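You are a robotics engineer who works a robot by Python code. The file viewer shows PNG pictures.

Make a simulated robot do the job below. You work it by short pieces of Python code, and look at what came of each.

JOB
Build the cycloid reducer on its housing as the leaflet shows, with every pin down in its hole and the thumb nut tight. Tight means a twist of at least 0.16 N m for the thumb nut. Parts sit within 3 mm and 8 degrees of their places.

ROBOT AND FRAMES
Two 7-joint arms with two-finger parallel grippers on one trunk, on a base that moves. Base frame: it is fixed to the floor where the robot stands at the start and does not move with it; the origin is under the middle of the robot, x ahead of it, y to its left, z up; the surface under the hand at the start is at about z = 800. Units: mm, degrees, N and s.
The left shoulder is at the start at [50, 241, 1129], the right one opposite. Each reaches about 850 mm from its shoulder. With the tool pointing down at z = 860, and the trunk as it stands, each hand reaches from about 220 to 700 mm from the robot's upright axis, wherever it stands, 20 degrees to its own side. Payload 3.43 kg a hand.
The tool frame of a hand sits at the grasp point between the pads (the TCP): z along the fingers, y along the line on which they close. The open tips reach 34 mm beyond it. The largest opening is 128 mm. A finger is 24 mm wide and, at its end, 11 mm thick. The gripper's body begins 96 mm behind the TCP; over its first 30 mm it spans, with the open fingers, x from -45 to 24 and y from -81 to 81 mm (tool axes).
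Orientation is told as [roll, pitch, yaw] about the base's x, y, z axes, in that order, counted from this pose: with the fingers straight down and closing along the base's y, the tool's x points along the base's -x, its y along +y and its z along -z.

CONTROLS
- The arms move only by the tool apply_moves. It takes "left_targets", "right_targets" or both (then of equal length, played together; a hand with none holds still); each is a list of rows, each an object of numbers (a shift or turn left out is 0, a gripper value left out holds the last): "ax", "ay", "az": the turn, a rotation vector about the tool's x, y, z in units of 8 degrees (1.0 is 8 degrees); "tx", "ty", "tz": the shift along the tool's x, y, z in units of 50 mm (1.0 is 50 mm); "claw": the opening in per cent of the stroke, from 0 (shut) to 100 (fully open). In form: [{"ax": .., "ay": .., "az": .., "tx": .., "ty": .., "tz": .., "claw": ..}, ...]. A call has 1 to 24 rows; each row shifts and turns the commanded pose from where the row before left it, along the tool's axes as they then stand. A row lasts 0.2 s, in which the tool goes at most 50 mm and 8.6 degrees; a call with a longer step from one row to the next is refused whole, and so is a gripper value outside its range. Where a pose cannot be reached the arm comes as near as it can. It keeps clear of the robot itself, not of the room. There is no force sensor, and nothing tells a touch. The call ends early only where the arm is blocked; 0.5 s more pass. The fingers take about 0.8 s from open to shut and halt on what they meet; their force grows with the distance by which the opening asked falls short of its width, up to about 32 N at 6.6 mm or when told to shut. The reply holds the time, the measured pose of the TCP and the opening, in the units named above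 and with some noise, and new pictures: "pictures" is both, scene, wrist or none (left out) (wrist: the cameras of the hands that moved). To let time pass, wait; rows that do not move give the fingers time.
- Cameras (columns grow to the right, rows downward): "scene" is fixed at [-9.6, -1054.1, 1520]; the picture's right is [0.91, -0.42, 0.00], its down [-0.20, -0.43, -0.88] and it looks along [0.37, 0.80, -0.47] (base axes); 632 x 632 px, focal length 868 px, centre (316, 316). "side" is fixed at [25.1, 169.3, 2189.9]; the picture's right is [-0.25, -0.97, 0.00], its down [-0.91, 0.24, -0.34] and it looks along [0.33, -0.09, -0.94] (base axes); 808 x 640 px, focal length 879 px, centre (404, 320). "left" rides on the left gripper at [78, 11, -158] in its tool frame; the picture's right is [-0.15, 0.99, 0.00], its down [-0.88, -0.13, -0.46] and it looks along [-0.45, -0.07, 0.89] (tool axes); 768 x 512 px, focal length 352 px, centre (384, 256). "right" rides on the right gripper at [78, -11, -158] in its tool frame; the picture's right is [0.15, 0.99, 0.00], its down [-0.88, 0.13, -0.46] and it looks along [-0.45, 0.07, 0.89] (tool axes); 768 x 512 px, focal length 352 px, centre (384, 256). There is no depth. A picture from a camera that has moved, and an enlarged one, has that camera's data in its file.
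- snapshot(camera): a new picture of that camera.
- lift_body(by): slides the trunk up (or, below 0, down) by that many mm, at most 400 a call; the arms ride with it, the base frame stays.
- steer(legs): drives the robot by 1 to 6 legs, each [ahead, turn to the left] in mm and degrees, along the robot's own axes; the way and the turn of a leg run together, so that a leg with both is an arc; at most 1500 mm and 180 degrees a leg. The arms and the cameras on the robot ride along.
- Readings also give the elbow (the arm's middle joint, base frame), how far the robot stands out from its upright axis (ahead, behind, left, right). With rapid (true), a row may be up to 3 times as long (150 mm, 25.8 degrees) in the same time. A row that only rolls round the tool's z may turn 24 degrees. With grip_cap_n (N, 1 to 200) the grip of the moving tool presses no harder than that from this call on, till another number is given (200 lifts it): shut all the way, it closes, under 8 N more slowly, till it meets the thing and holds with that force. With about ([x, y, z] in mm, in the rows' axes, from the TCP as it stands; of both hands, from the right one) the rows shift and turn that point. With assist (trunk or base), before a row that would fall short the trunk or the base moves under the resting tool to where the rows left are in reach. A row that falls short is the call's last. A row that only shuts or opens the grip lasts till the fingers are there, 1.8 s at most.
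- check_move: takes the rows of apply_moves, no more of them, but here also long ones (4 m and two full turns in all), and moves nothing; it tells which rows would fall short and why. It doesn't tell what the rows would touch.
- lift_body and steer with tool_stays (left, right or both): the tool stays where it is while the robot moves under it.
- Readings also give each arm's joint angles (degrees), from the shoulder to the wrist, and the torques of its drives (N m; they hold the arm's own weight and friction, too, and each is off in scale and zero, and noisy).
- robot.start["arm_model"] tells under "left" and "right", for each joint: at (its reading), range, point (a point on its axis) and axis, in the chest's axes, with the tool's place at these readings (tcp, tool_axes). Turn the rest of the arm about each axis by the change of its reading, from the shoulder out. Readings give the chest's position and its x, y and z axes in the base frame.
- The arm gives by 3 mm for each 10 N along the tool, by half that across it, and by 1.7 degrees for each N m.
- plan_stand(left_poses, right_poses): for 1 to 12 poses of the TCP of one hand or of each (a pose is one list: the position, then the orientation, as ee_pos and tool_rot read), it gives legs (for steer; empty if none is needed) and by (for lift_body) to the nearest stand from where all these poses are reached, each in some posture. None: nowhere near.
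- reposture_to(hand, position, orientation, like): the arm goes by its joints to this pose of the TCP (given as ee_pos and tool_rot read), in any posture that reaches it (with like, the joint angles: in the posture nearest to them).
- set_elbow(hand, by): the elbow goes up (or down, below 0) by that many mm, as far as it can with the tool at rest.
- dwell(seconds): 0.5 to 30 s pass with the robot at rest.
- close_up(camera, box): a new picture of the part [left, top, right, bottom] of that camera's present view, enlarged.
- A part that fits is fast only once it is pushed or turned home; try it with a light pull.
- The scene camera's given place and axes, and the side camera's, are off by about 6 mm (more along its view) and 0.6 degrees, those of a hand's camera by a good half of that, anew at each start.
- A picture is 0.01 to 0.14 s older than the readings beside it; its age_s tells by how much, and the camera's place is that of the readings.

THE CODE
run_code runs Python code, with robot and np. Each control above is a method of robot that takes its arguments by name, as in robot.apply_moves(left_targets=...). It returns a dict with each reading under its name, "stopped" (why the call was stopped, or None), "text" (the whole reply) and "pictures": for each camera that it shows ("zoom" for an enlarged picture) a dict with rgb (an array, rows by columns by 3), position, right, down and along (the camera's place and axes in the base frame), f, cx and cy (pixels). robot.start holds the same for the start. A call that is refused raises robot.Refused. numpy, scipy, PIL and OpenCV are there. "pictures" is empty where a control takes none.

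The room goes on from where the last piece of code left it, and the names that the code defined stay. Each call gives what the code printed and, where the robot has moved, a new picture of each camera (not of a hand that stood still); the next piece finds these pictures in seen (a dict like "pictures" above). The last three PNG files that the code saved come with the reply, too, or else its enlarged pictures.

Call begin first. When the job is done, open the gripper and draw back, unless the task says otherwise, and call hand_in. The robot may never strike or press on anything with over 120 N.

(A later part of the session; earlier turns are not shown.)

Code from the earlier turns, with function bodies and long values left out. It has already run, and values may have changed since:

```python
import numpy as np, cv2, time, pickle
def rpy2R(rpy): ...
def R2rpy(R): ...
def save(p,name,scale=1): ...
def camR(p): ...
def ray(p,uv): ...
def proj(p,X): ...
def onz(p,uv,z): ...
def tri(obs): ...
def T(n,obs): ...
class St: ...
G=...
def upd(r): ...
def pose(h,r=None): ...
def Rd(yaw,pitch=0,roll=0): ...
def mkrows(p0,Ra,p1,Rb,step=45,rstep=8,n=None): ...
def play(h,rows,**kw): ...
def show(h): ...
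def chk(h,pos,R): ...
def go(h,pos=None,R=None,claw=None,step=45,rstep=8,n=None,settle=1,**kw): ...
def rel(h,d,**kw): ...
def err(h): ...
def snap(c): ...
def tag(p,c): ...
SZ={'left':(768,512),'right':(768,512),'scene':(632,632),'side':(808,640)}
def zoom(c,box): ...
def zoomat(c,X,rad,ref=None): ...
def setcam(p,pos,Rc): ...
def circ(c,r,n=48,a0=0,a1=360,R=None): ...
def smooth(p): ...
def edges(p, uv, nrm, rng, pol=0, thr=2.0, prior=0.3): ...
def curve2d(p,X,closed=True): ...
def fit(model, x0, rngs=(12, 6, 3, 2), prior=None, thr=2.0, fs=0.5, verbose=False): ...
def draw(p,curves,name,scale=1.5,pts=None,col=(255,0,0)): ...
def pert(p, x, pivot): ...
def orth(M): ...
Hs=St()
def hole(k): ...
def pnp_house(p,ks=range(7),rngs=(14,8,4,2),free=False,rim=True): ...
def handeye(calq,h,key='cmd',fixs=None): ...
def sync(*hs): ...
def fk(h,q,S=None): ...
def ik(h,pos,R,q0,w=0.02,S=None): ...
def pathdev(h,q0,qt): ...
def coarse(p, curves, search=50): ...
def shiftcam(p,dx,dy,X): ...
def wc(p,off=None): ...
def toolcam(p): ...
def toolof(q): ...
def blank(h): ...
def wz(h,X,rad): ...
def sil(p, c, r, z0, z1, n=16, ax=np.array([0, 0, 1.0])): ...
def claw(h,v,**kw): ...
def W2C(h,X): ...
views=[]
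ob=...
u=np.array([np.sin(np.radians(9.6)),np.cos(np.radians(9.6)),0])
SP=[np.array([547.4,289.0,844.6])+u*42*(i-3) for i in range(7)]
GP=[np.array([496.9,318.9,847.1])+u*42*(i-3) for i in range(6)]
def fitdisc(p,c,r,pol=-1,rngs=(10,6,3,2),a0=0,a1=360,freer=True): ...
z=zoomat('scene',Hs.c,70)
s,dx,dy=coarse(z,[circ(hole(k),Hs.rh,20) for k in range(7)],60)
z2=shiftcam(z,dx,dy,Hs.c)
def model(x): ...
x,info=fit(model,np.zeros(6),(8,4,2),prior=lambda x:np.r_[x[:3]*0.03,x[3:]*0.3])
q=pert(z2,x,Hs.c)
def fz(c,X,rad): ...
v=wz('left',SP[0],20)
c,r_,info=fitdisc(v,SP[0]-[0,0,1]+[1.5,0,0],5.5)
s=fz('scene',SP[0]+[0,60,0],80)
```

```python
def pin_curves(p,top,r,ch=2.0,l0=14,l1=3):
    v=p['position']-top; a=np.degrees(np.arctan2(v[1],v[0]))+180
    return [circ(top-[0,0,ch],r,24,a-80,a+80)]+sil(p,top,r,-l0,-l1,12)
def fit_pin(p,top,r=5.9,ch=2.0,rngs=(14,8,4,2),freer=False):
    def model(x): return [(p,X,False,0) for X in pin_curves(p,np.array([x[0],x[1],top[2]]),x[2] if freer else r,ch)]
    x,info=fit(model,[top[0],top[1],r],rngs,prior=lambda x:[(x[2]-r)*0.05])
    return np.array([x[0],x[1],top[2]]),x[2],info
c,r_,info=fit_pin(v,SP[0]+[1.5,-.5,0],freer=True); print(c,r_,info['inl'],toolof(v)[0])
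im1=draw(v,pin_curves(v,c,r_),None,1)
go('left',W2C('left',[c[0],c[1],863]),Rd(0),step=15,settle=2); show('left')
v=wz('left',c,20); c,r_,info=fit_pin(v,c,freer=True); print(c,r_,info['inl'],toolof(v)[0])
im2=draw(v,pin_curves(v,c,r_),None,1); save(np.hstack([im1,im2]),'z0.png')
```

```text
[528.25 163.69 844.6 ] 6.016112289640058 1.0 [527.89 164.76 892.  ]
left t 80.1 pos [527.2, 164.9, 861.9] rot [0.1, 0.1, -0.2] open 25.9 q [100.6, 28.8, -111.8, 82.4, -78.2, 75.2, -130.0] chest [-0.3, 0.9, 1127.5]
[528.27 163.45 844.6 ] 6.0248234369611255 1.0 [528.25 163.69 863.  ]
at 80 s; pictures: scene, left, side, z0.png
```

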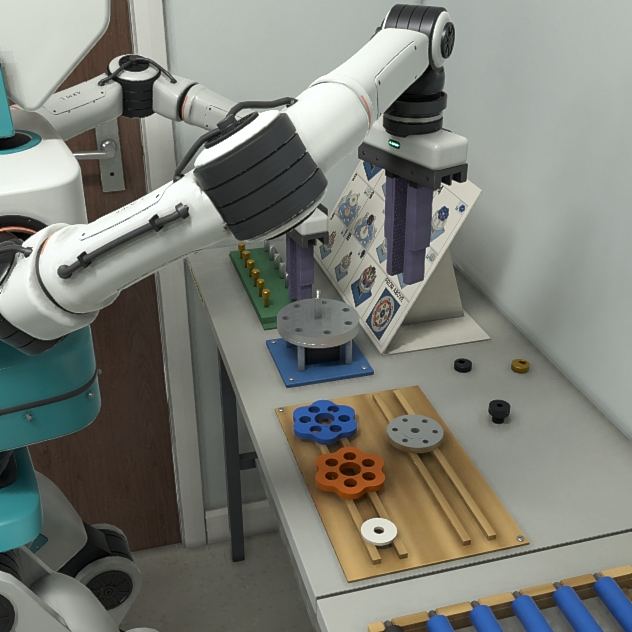

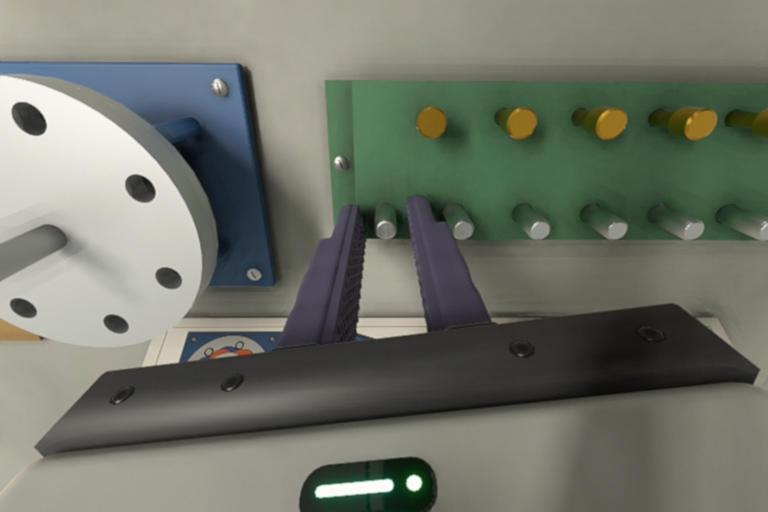

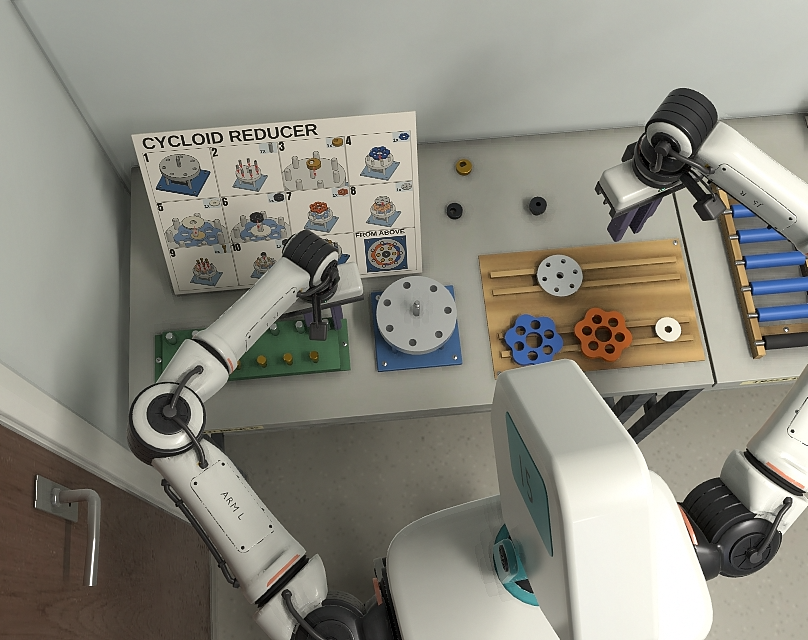

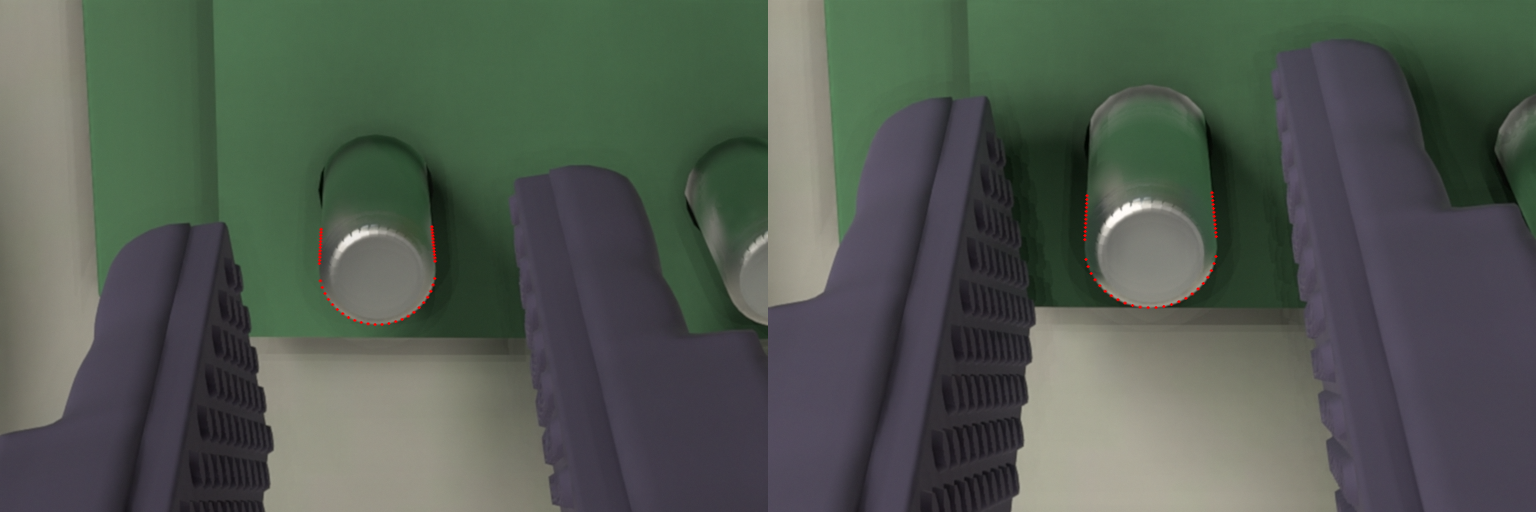

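```python
print(claw('left',0)); 
v1=toolcam(wz('left',c,20))
rel('left',[0,0,20],step=7); show('left')
rel('left',[0,0,110]); show('left')
v2=toolcam(zoomat('left',[0,0,35],20,toolcam(blank('left'))))
H0=hole(0)
go('left',W2C('left',[H0[0],H0[1],993])); go('left',W2C('left',[H0[0],H0[1],876.6+58+15]),settle=2); show('left')
v3=wz('left',Hs.c,76); v4=wz('left',H0+[0,0,20],22); s=fz('scene',Hs.c+[20,0,20],45)
save(np.vstack([np.hstack([v1['rgb'],v2['rgb']]),np.hstack([v3['rgb'],v4['rgb']])]),'z0.png'); save(s,'z1.png',1.5)
```

```text
10.6
left t 82.6 pos [526.5, 163.6, 883.0] rot [0.1, 0.1, 0.2] open 10.6 q [102.4, 29.1, -110.7, 82.8, -77.1, 77.3, -129.6] chest [-0.2, 1.0, 1127.5]
left t 83.8 pos [525.4, 165.1, 991.0] rot [0.1, 0.2, 0.2] open 10.6 q [113.2, 28.5, -107.5, 79.6, -69.0, 88.3, -132.1] chest [0.2, 1.6, 1125.7]
left t 85.8 pos [542.3, 23.0, 950.4] rot [0.1, 0.1, 0.3] open 10.6 q [105.3, 5.4, -105.9, 62.1, -69.7, 85.1, -126.2] chest [0.1, 0.7, 1127.6]
at 86 s; pictures: scene, left, side, z0.png, z1.png
```

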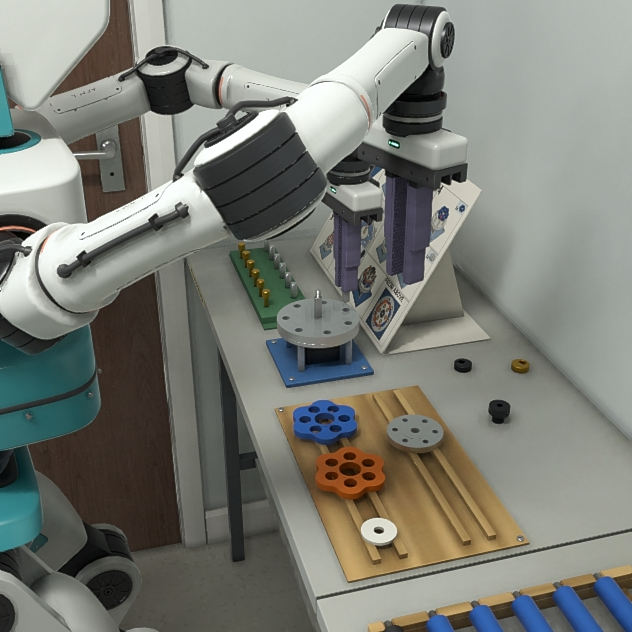

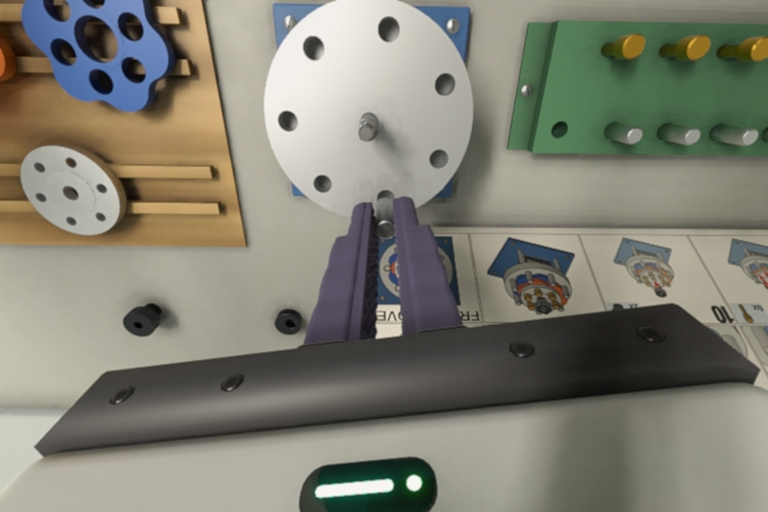

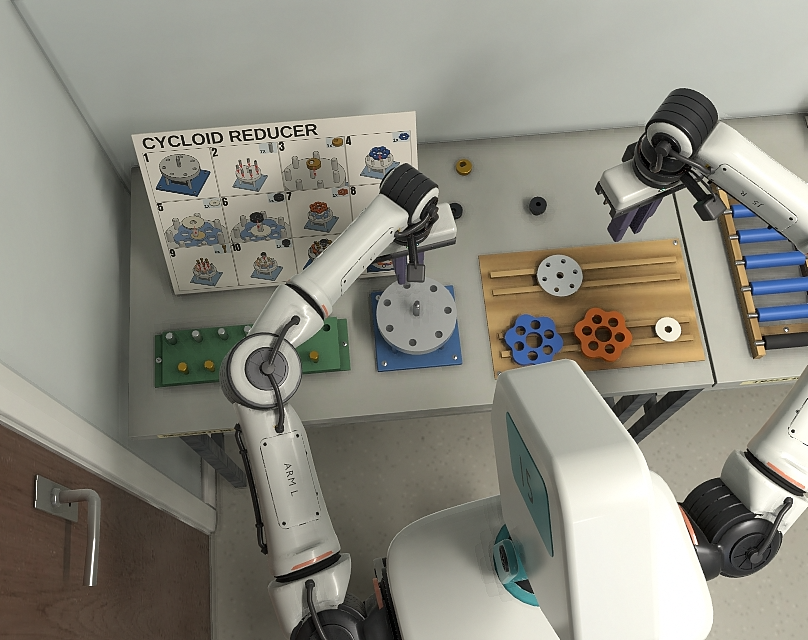

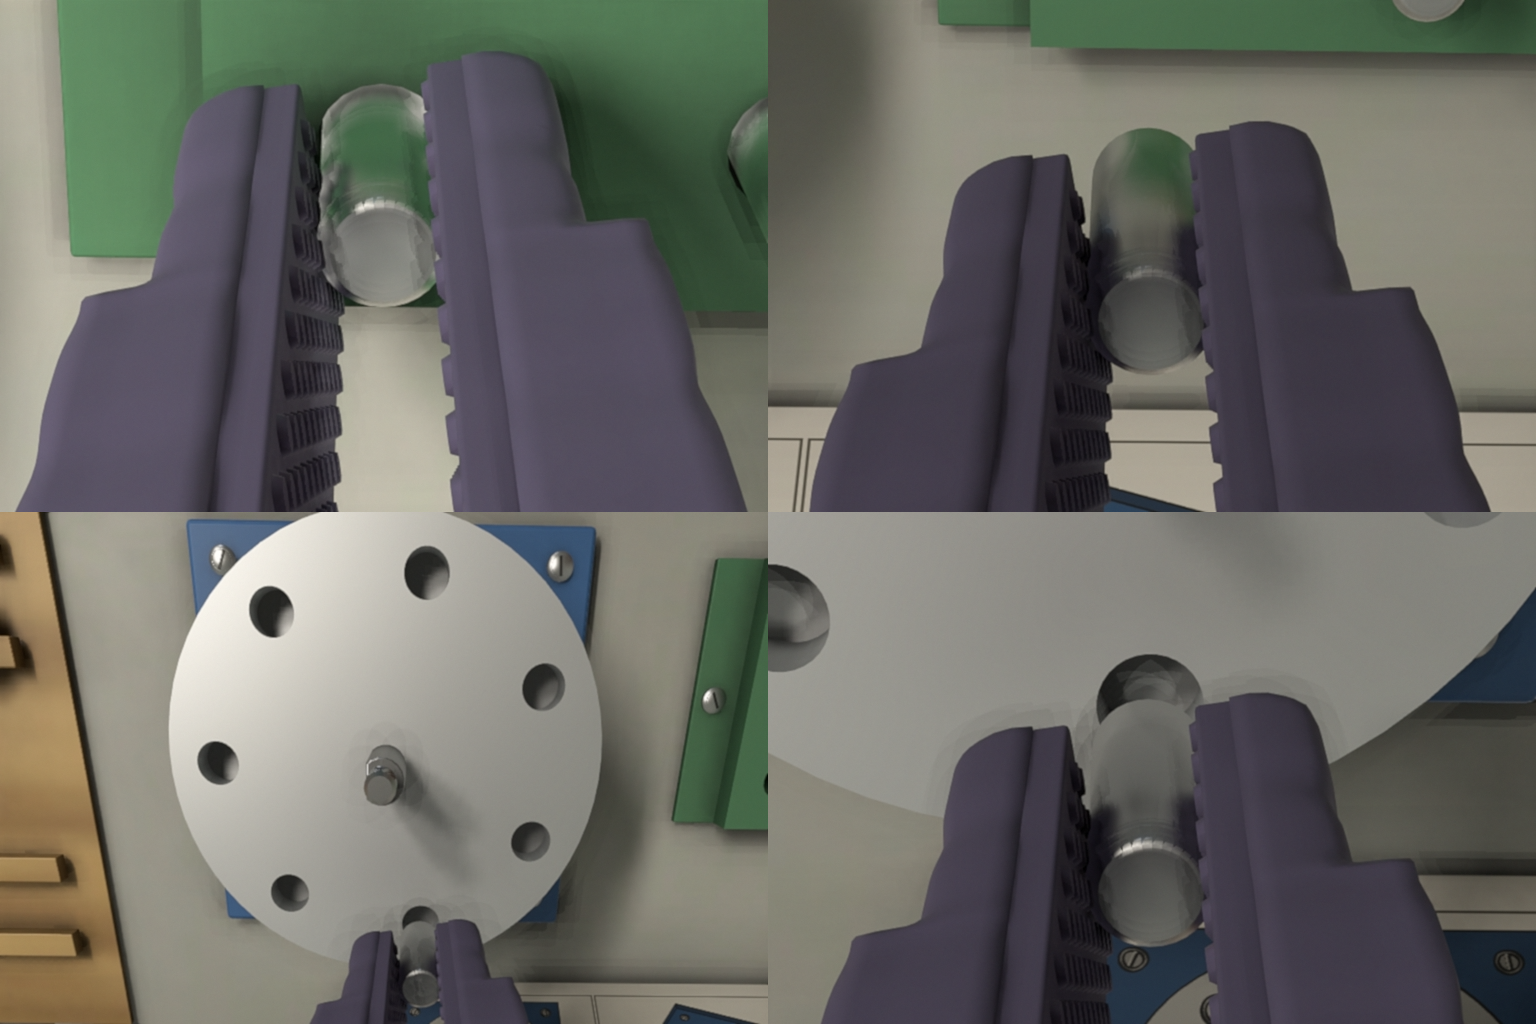

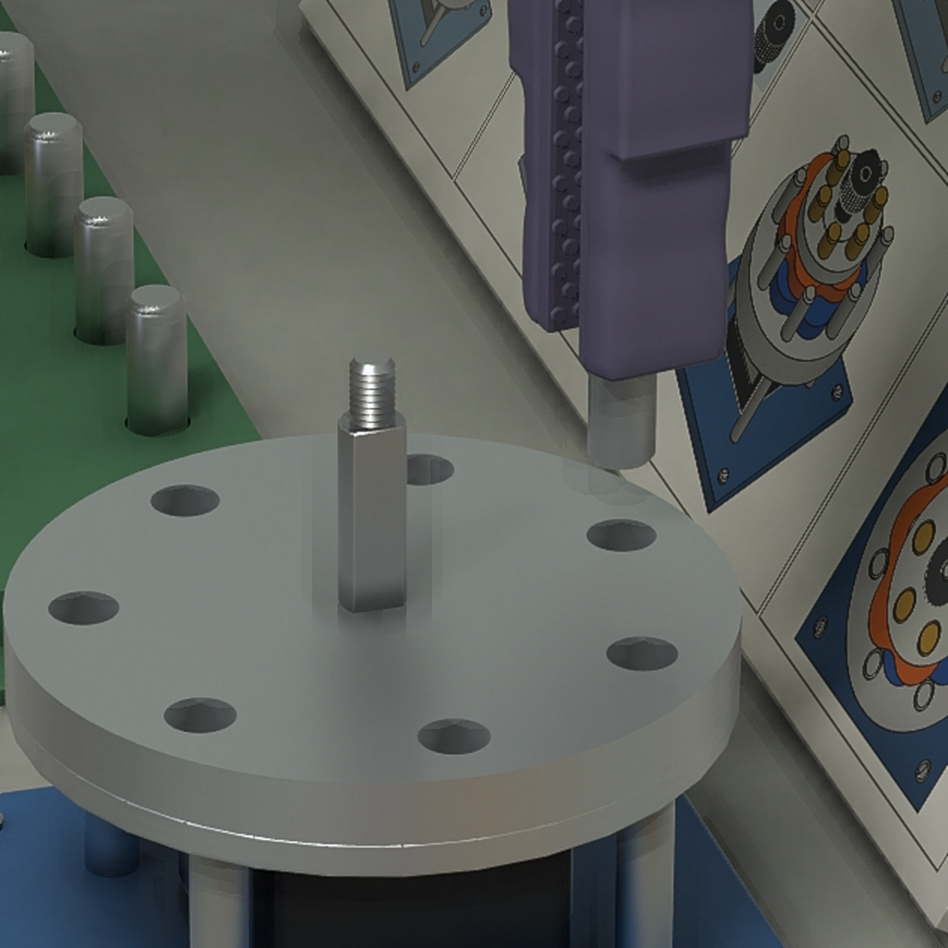

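```python
lib8=r'''
def purple(p,grow=5):
    im=smooth(p); R_,G_,B_=im
    m=(R_>G_*1.015)&(B_>G_*1.12)&(B_<R_*1.5)
    m=cv2.morphologyEx(m.astype(np.uint8),cv2.MORPH_OPEN,np.ones((3,3),np.uint8))
    return cv2.dilate(m,np.ones((2*grow+1,2*grow+1),np.uint8))==0
def facing(p,c):
    v=p['position']-c; return np.degrees(np.arctan2(v[1],v[0]))
def pin_curves(p,top,r,ch=2.0,l0=14,l1=3):
    a=facing(p,top)+180
    return [circ(top-[0,0,ch],r,24,a-80,a+80)]+sil(p,top,r,-l0,-l1,12)
def fit_pin(p,top,r=6.0,ch=2.0,rngs=(14,8,4,2),freer=False):
    def model(x): return [(p,X,False,0) for X in pin_curves(p,np.array([x[0],x[1],top[2]]),x[2] if freer else r,ch)]
    x,info=fit(model,[top[0],top[1],r],rngs,prior=lambda x:[(x[2]-r)*0.05])
    return np.array([x[0],x[1],top[2]]),x[2],info
def house_curves(q):
    out=[(circ(Hs.c,Hs.Rp,120),True,0)]
    for k in range(7):
        if k in Hs.filled:
            out+=[(X,False,0) for X in pin_curves(q,hole(k)+[0,0,Hs.pinh],6.0)]
        else: out.append((circ(hole(k),Hs.rh,40),True,1))
    return out
def locate(p,curves=None,rngs=(10,6,3,2),rotsd=0.12):
    curves=curves or house_curves
    p['mask']=purple(p); cs=curves(p)
    def model(x):
        q=pert(p,x,Hs.c); return [(q,X,cl,pol) for X,cl,pol in cs]
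    x,info=fit(model,np.zeros(6),rngs,prior=lambda x:np.r_[x[:3]*0.02,x[3:]/rotsd*0.5])
    return pert(p,x,Hs.c),x,info
def samecam(z,q):
    smooth(z); return setcam(z,q['position'],camR(q))
'''
open('lib8.py','w').write(lib8);exec(lib8)
Hs.filled=set(); Hs.pinh=28
q3,x,info=pnp_house(v3,ks=range(1,7)); print(x,info['inl'],toolof(q3)[0],R2rpy(toolof(q3)[1]))
def model(x): return [(q3,circ(Hs.c,x[0],120),True,0)]
x,info=fit(model,[Hs.Rp],(4,2)); print('Rp',x,info['inl']); Hs.Rp=x[0]
q,x,info=locate(v3); print(x,info['inl'],toolof(q)[0],R2rpy(toolof(q)[1]))
q4=samecam(v4,q3); q4['mask']=purple(q4,3); s['mask']=purple(s,3)
tp,Rt=toolof(q3)
def pinmodel(x):
    b=x[:3]; ax=np.array([x[3],x[4],1.]); ax/=np.linalg.norm(ax); top=b+ax*x[5]
    out=[]
    a=facing(q4,b); out+=[(q4,circ(b,6,20,a-70,a+70),False,0),(q4,circ(top-2*ax,6,20,a+110,a+250),False,0)]
    out+=[(q4,X,False,0) for X in sil(q4,b,6,2,20,12,ax)]
    a=facing(s,b); out+=[(s,circ(b,6,20,a-70,a+70),False,0)]+[(s,X,False,0) for X in sil(s,b,6,2,15,12,ax)]
    return out
x,info=fit(pinmodel,[*(tp-[0,0,56]),0,0,38],(8,4,2),prior=lambda x:x[3:5]*10,thr=0.8); print(x,np.degrees(x[3:5]),info['inl'],'in tool',Rt.T@(x[:3]-tp),'hole',hole(0))
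cs=pinmodel(x)
save(np.hstack([draw(q4,[c_[1] for c_ in cs if c_[0] is q4]+[circ(hole(0),Hs.rh)],None,1.3)[:660,200:800],draw(s,[c_[1] for c_ in cs if c_[0] is s]+[circ(hole(0),Hs.rh)],None,3)[600:1260,900:1600]]),'z0.png')
```

```text
[-0.14 -0.4   0.97  0.07 -0.11  0.26] 1.0 [543.64  22.58 950.67] [ 0.16 -0.01  0.56]
Rp [64.02] 0.9696969696969697
[-0.13 -0.39  0.97  0.04 -0.09  0.26] 1.0 [543.66  22.62 950.65] [0.14 0.01 0.56]
[543.71  22.41 893.07  -0.02   0.    41.3 ] [-1.4   0.12] 0.7792207792207793 in tool [-0.06 -0.33 57.6 ] hole [543.92  22.83 876.6 ]
at 86 s; pictures: z0.png
```

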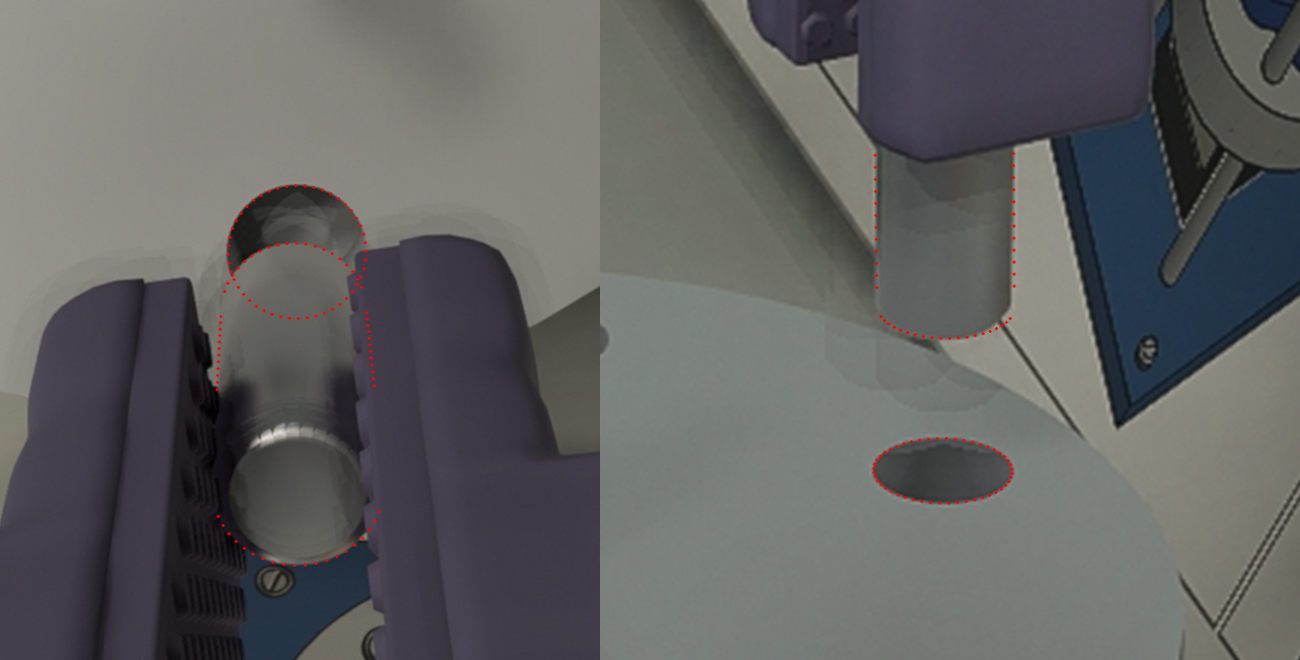

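```python
def where(h,upd_off=False,rad=76,**kw):
    p=wz(h,Hs.c,rad); q,x,info=locate(p,**kw); tp,Rt=toolof(q)
    if info['inl']<0.6 or np.linalg.norm(x[:3])>6: print('locate doubtful',x,info['inl'],info['n'])
    if upd_off: G.off[h]=tp-G.cmd[h][0]
    G.lastq=q
    return tp,Rt,info
def fz_force(h):
    _,_,pts,axs=fk(h,G.S[h+'_joint angles']); return np.array(G.S[h+'_joint torques'])
def servo(h,ptool,target,tol=0.15,tries=4,**kw):
    for i in range(tries):
        tp,Rt,info=where(h,True,**kw); e=np.array(target)-(tp+Rt@ptool)
        print('  servo err',e,round(info['inl'],2),'tilt',R2rpy(Rt))
        if np.linalg.norm(e[:2])<tol and abs(e[2])<0.5: break
        if i<tries-1: rel(h,e,settle=2)
    return e
pt=np.array([0,-0.3,58.5])
G.off['left']=tp-G.cmd['left'][0]
go('left',W2C('left',H0+[0,0,2.5])-G.cmd['left'][1]@pt,settle=2)
servo('left',pt,H0+[0,0,2.5])
print(G.S['left_joint torques'])
for dz in [3,3,3,3]:
    rel('left',[0,0,-dz],settle=2); tp,Rt,info=where('left')
    lag=tp-G.cmd['left'][0]-G.off['left']
    print('bottom',tp+Rt@pt-H0,'lag',lag,round(info['inl'],2),G.S['left_joint torques'])
    if lag[2]>1.2: break
save(fz('scene',Hs.c+[20,0,20],45),'z1.png',1)
```

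```text
servo err [-0.22 -0.13  0.55] 0.99 tilt [0.12 0.06 0.56]
  servo err [-0.2  -0.29  0.03] 0.99 tilt [0.11 0.06 0.58]
  servo err [ 0.93  0.14 -0.05] 0.99 tilt [ 0.12 -0.02  0.59]
  servo err [-0.26  0.4   0.46] 0.99 tilt [0.11 0.08 0.57]
[15.17, 1.02, 4.84, -1.6, -0.05, -0.06, 0.02]
bottom [ 0.5   0.1  -0.65] lag [0.22 0.47 0.32] 1.0 [14.98, 0.5, 4.82, -1.81, -0.05, 0.02, 0.02]
bottom [ 0.36 -0.02 -3.92] lag [0.1  0.36 0.04] 0.99 [15.15, 1.27, 4.95, -1.81, -0.09, -0.04, 0.01]
bottom [ 0.36 -0.02 -6.44] lag [0.08 0.39 0.52] 0.99 [14.94, 0.49, 4.92, -1.89, -0.11, -0.02, -0.01]
bottom [ 0.34 -0.06 -9.77] lag [0.05 0.31 0.19] 0.97 [15.26, 1.41, 4.99, -1.59, -0.05, 0.0, 0.0]
at 92 s; pictures: scene, left, side, z1.png
```

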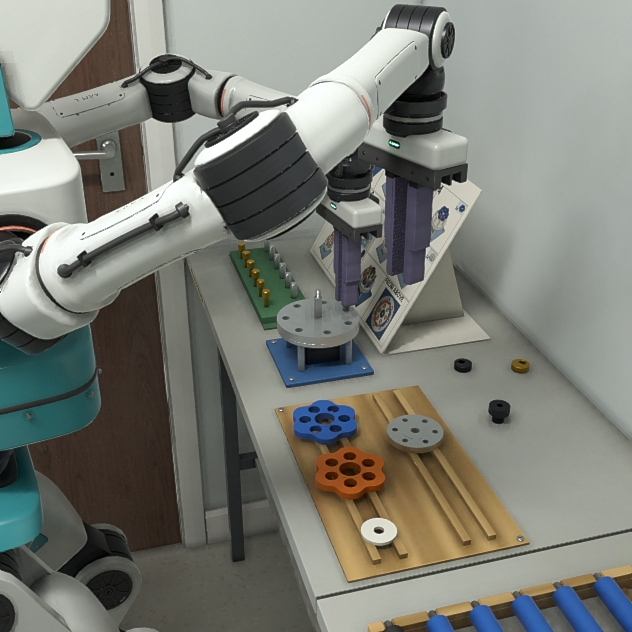

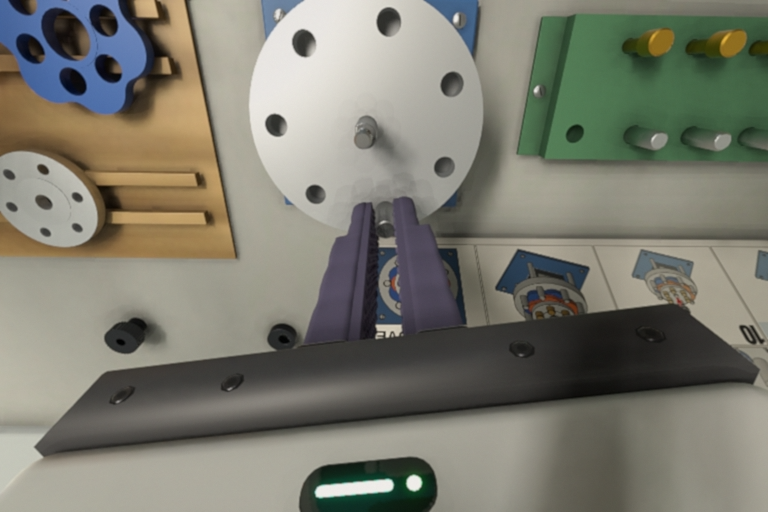

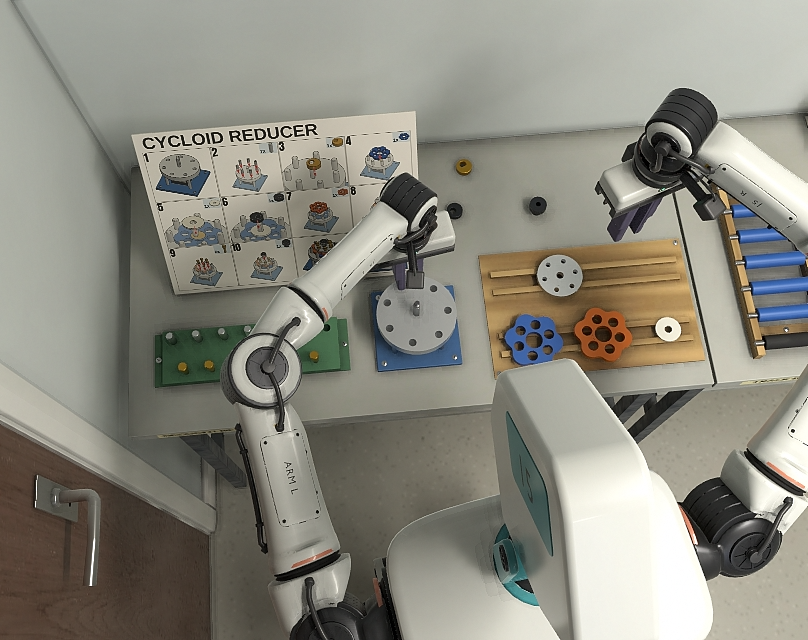

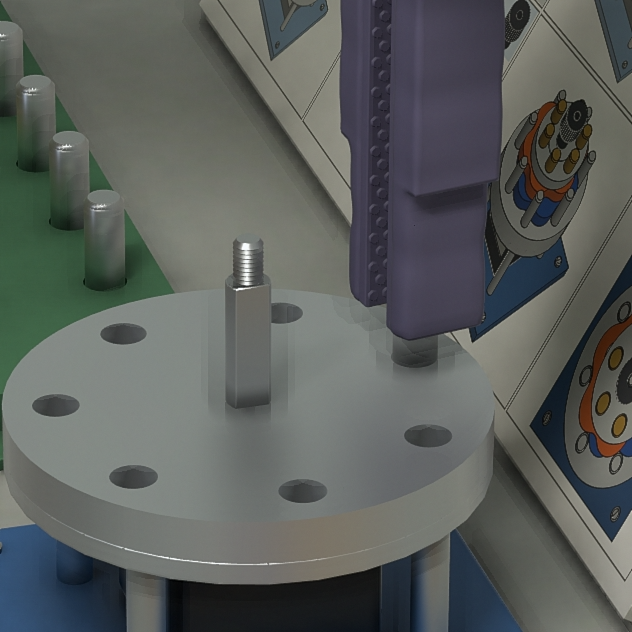

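```python
for dz in [2,2,2,2]:
    rel('left',[0,0,-dz],settle=2); tp,Rt,info=where('left')
    lag=tp-G.cmd['left'][0]-G.off['left']
    print('bottom',tp+Rt@pt-H0,'lag',lag,round(info['inl'],2),G.S['left_joint torques'])
    if lag[2]>1.5: break
v5=toolcam(zoomat('left',[0,0,35],20,toolcam(blank('left'))))
save(np.hstack([v2['rgb'],v5['rgb']]),'z0.png')
```

```text
bottom [  0.35   0.   -11.97] lag [ 0.06  0.37 -0.01] 0.98 [14.96, 1.07, 4.78, -1.81, -0.01, 0.0, -0.03]
bottom [  0.35  -0.03 -12.13] lag [0.04 0.36 1.83] 0.98 [14.05, 1.0, 4.23, -1.28, -0.02, -0.02, -0.02]
at 93 s; pictures: scene, side, z0.png
```

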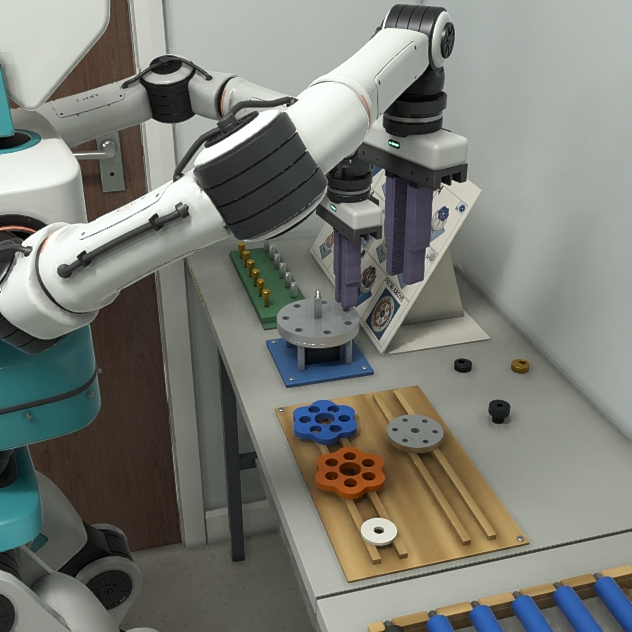

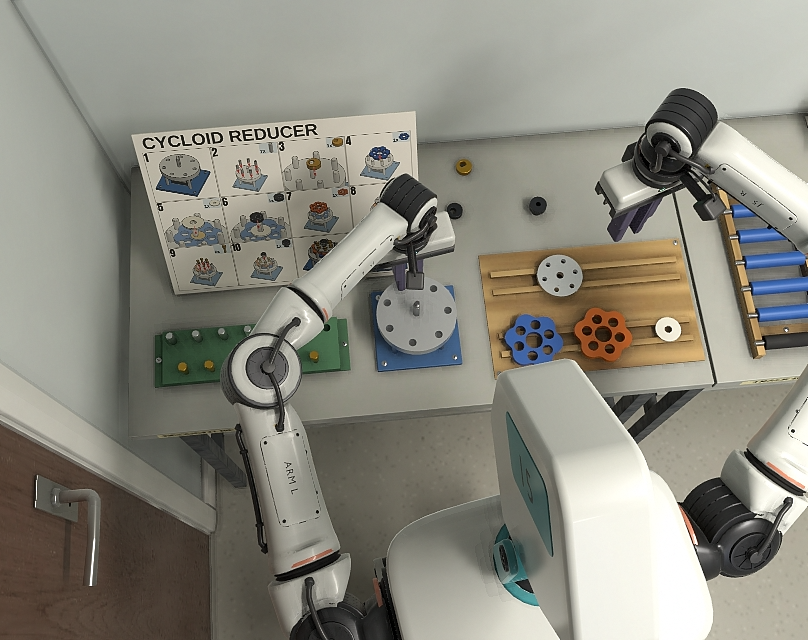

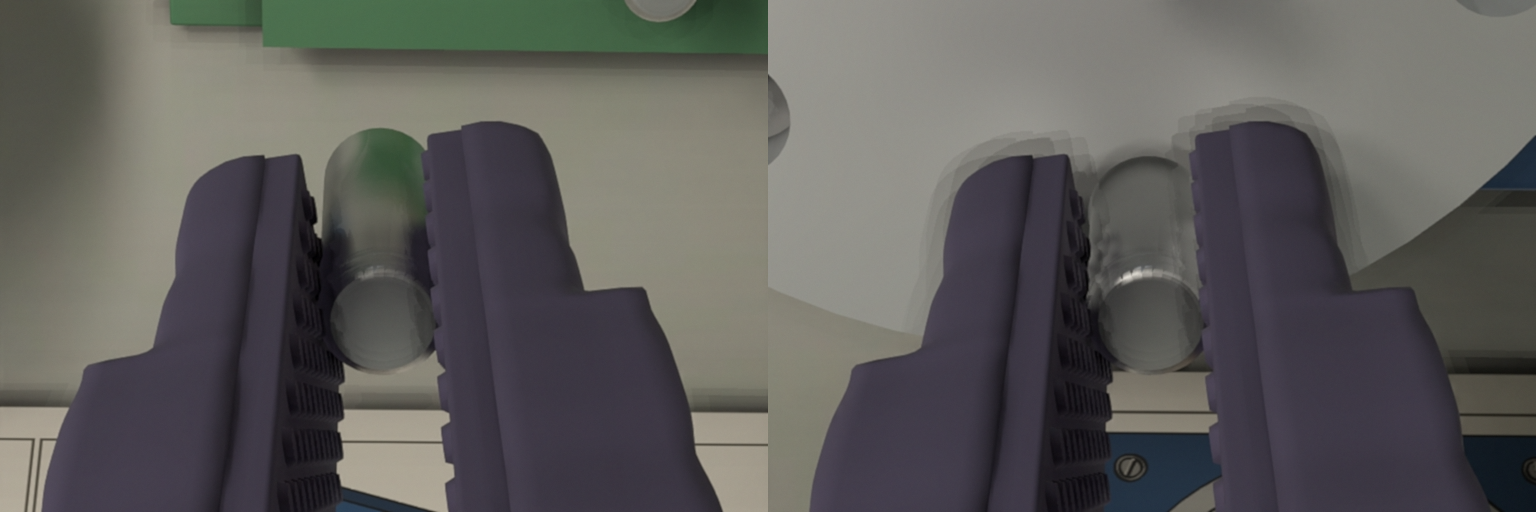

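```python
rel('left',[0,0,1.2]); print(claw('left',20)); rel('left',[0,0,45],step=15,settle=2)
p=wz('left',Hs.c,76); q,x,info=pnp_house(p,ks=range(1,7)); q4=samecam(wz('left',H0+[0,0,20],22),q); s=fz('scene',Hs.c+[20,0,20],45); sd_=fz('side',Hs.c,70)
q4['mask']=purple(q4)
def model(x):
    top=np.array(x[:3]); return [(pp,X,False,0) for pp in (q4,s) for X in pin_curves(pp,top,6.0,l0=20)]
x,info=fit(model,H0+[0,0,28],(8,4,2),thr=0.8); print(x-H0,info['inl'])
im=draw(s,pin_curves(s,x,6.0,l0=20),None,1)
im2=draw(sd_,[circ(hole(k)-[0,0,12],Hs.rh,14,-60,60) for k in (3,4,5)],None,2)[700:1200,400:1400]
im3=draw(q,[circ(hole(k)-[0,0,12],Hs.rh,14) for k in (2,5,6)],None,1.3)
save(im,'z0.png'); save(im2,'z1.png'); save(im3,'z2.png')
```

```text
25.7
[ 0.13  0.01 28.65] 0.7708333333333334
at 96 s; pictures: scene, left, side, z0.png, z1.png, z2.png
```

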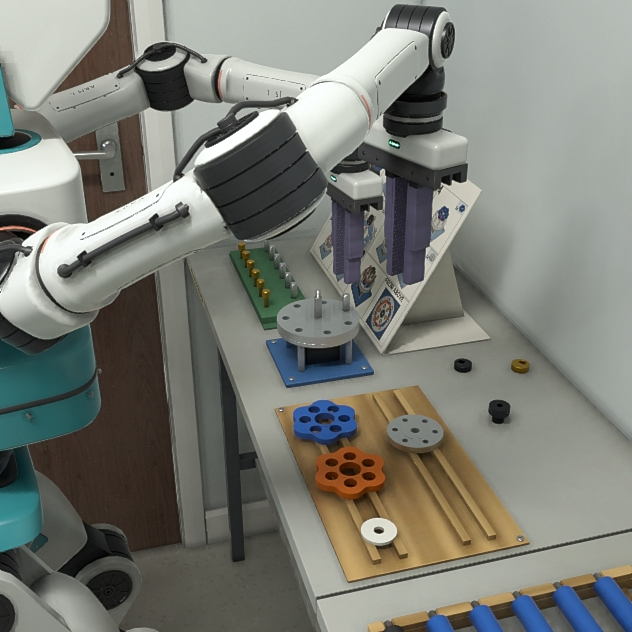

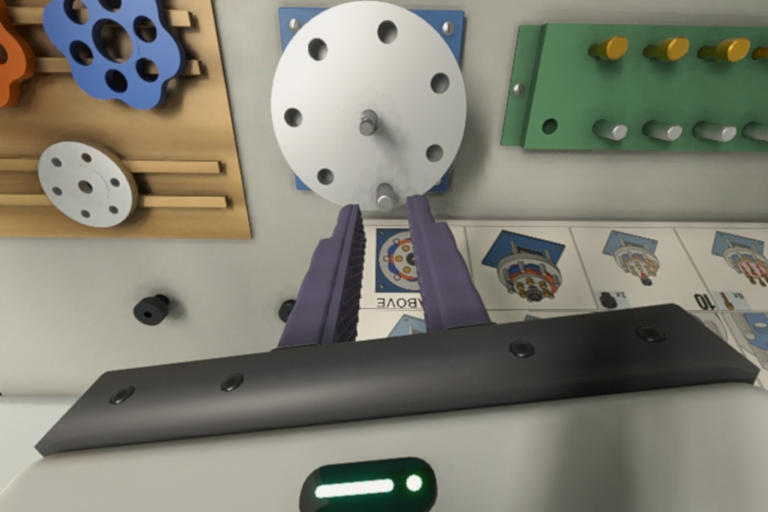

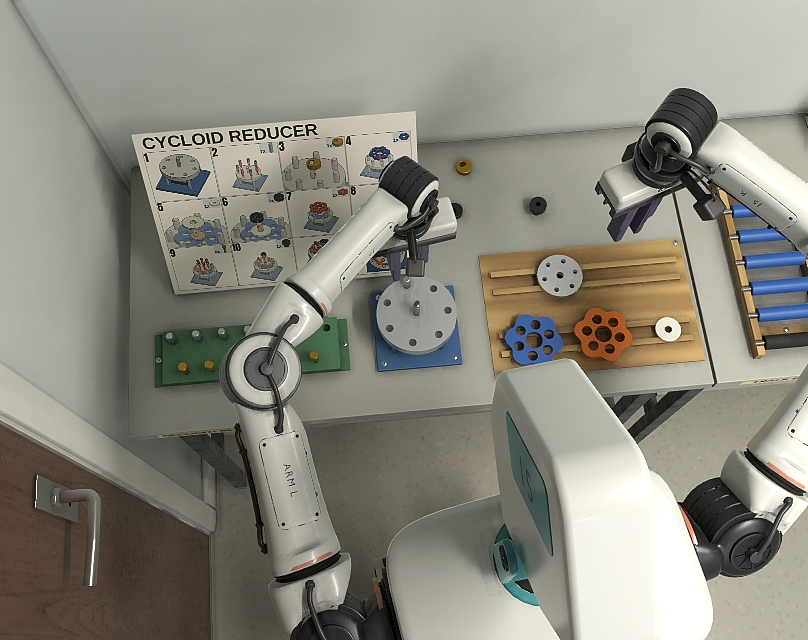

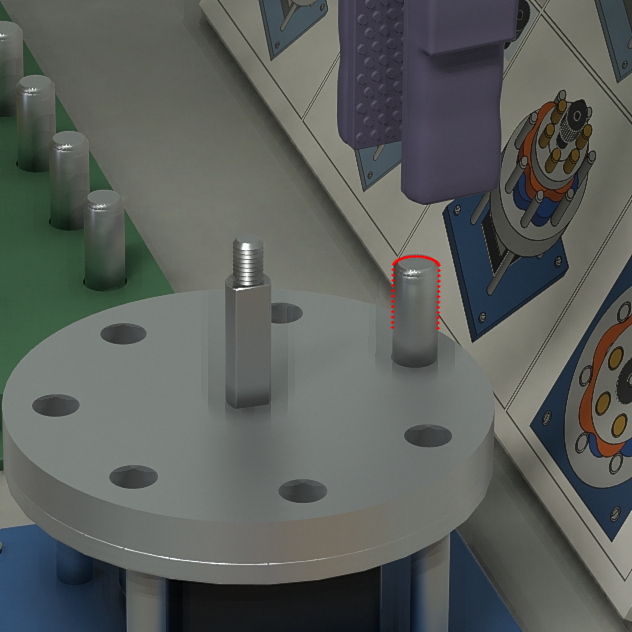

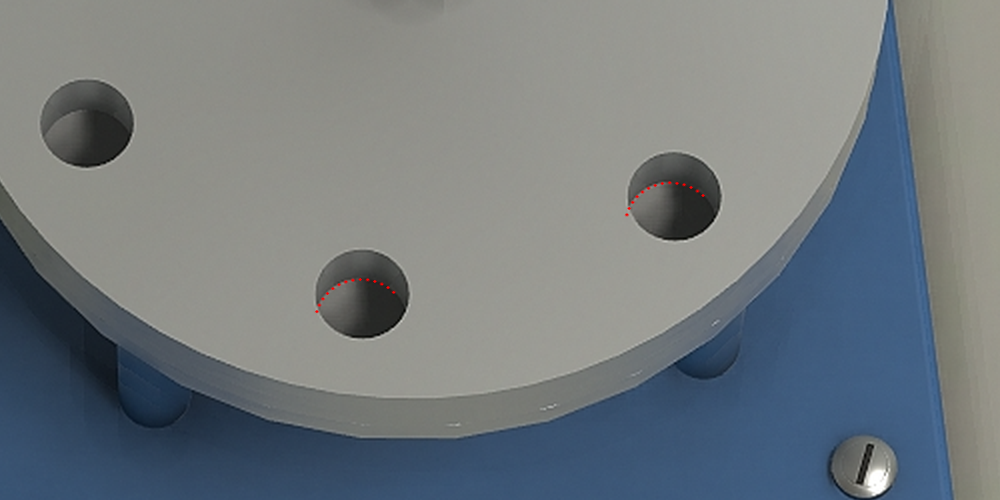

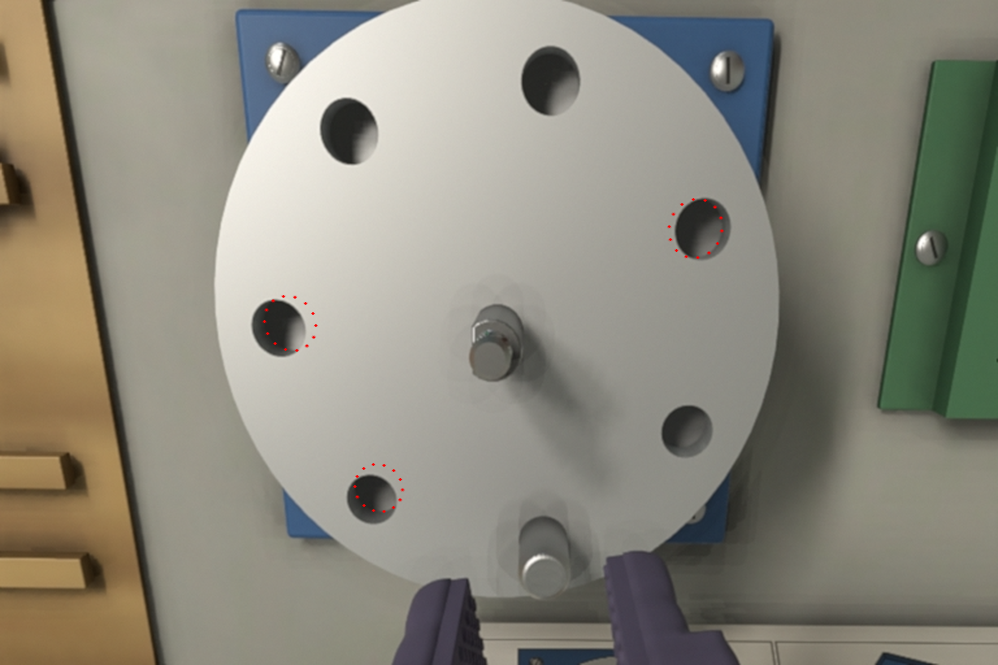

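```python
Hs.filled={0}; Hs.pinh=28.4
def pick_steel(i,yaw=0):
    h='left'; c=SP[i].copy()+[1.0,-0.8,0]
    p=G.cmd[h][0]
    if p[2]<984: go(h,[p[0],p[1],985])
    go(h,[*W2C(h,c)[:2],985],Rd(yaw)); go(h,W2C(h,[c[0],c[1],892]),settle=2)
    v=wz(h,c,20); c1,_,info=fit_pin(v,c,rngs=(26,14,8,4,2)); print('pin',i,'seen',c1-c,round(info['inl'],2),'elbow',G.S['left_elbow'],'q7',G.S['left_joint angles'][6])
    if info['inl']<0.7 or np.linalg.norm(c1-c)>4:
        draw(v,pin_curves(v,c1,6),'bad.png'); raise RuntimeError('pin fit')
    go(h,W2C(h,[c1[0],c1[1],863]),step=15,settle=2)
    for t in range(3):
        v=wz(h,c1,20); c2,_,info=fit_pin(v,c1); tp,Rt=toolof(v); d=Rt.T@(c2-tp); print('  in tool',d,round(info['inl'],2))
        if abs(d[1]+0.2)<0.5 and abs(d[0])<1 or t==2: break
        rel(h,(c2-tp)*[1,1,0]+Rt@[0,0.2,0],settle=2); 
    o=claw(h,0); print('  opening',o)
    if not 9.5<o<12: raise RuntimeError('grip')
    rel(h,[0,0,20],step=7); rel(h,[0,0,110])
    G.heldpic=toolcam(zoomat(h,[0,0,35],20,toolcam(blank(h))))
    return np.array([d[0]-0.3,-0.3,58.5])
def place_steel(k,pt,yaw=0):
    h='left'; Hk=hole(k); R=Rd(yaw)
    go(h,W2C(h,[Hk[0],Hk[1],993]),R); go(h,W2C(h,Hk+[0,0,12])-R@pt,settle=2)
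    where(h,True,rngs=(16,10,6,3,2))
    go(h,W2C(h,Hk+[0,0,2.5])-R@pt,settle=2)
    e=servo(h,pt,Hk+[0,0,2.5],tol=0.4)
    ok=False
    for dz in [3,3,4,3,2,1.5,1.5]:
        rel(h,[0,0,-dz],settle=2); tp,Rt,info=where(h)
        lag=tp-G.cmd[h][0]-G.off[h]; b=tp+Rt@pt-Hk
        print('  bottom',b,'lag',lag,round(info['inl'],2))
        if lag[2]>1.3: break
    v5=toolcam(zoomat(h,[0,0,35],20,toolcam(blank(h))))
    G.cmp=np.hstack([G.heldpic['rgb'][:,200:560],v5['rgb'][:,200:560]])
    if b[2]>-11: save(G.cmp,'bad.png'); raise RuntimeError('stuck early')
    rel(h,[0,0,max(lag[2]-0.5,0)]); claw(h,20); rel(h,[0,0,45],step=15); Hs.filled.add(k)
pt=pick_steel(1); place_steel(6,pt)
s=fz('scene',Hs.c+[0,0,20],70); save(np.hstack([G.cmp,s['rgb'][:512]]),'z0.png')
```

```text
pin 1 seen [1.6  0.77 0.  ] 0.96 elbow [311.5, 399.7, 1182.2] q7 -134.7
  in tool [ 0.61 -1.28 18.4 ] 0.75
  in tool [-0.18 -0.03 18.4 ] 0.75
  opening 10.7
  servo err [0.06 0.37 0.04] 0.97 tilt [0.17 0.09 0.59]
  bottom [-0.05 -0.25 -0.99] lag [-0.    0.17 -0.45] 0.96
  bottom [ 0.84 -0.15 -3.99] lag [ 0.66  0.21 -0.45] 0.98
  bottom [ 0.85 -0.03 -8.14] lag [ 0.59  0.42 -0.6 ] 0.97
  bottom [  0.87   0.02 -11.52] lag [ 0.86  0.4  -0.98] 0.97
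  bottom [  0.87   0.02 -12.25] lag [0.68 0.48 0.28] 0.97
  bottom [  0.87   0.   -13.45] lag [0.65 0.5  0.58] 0.96
  bottom [  0.89   0.02 -13.47] lag [0.64 0.52 2.06] 0.97
at 115 s; pictures: scene, left, side, z0.png
```

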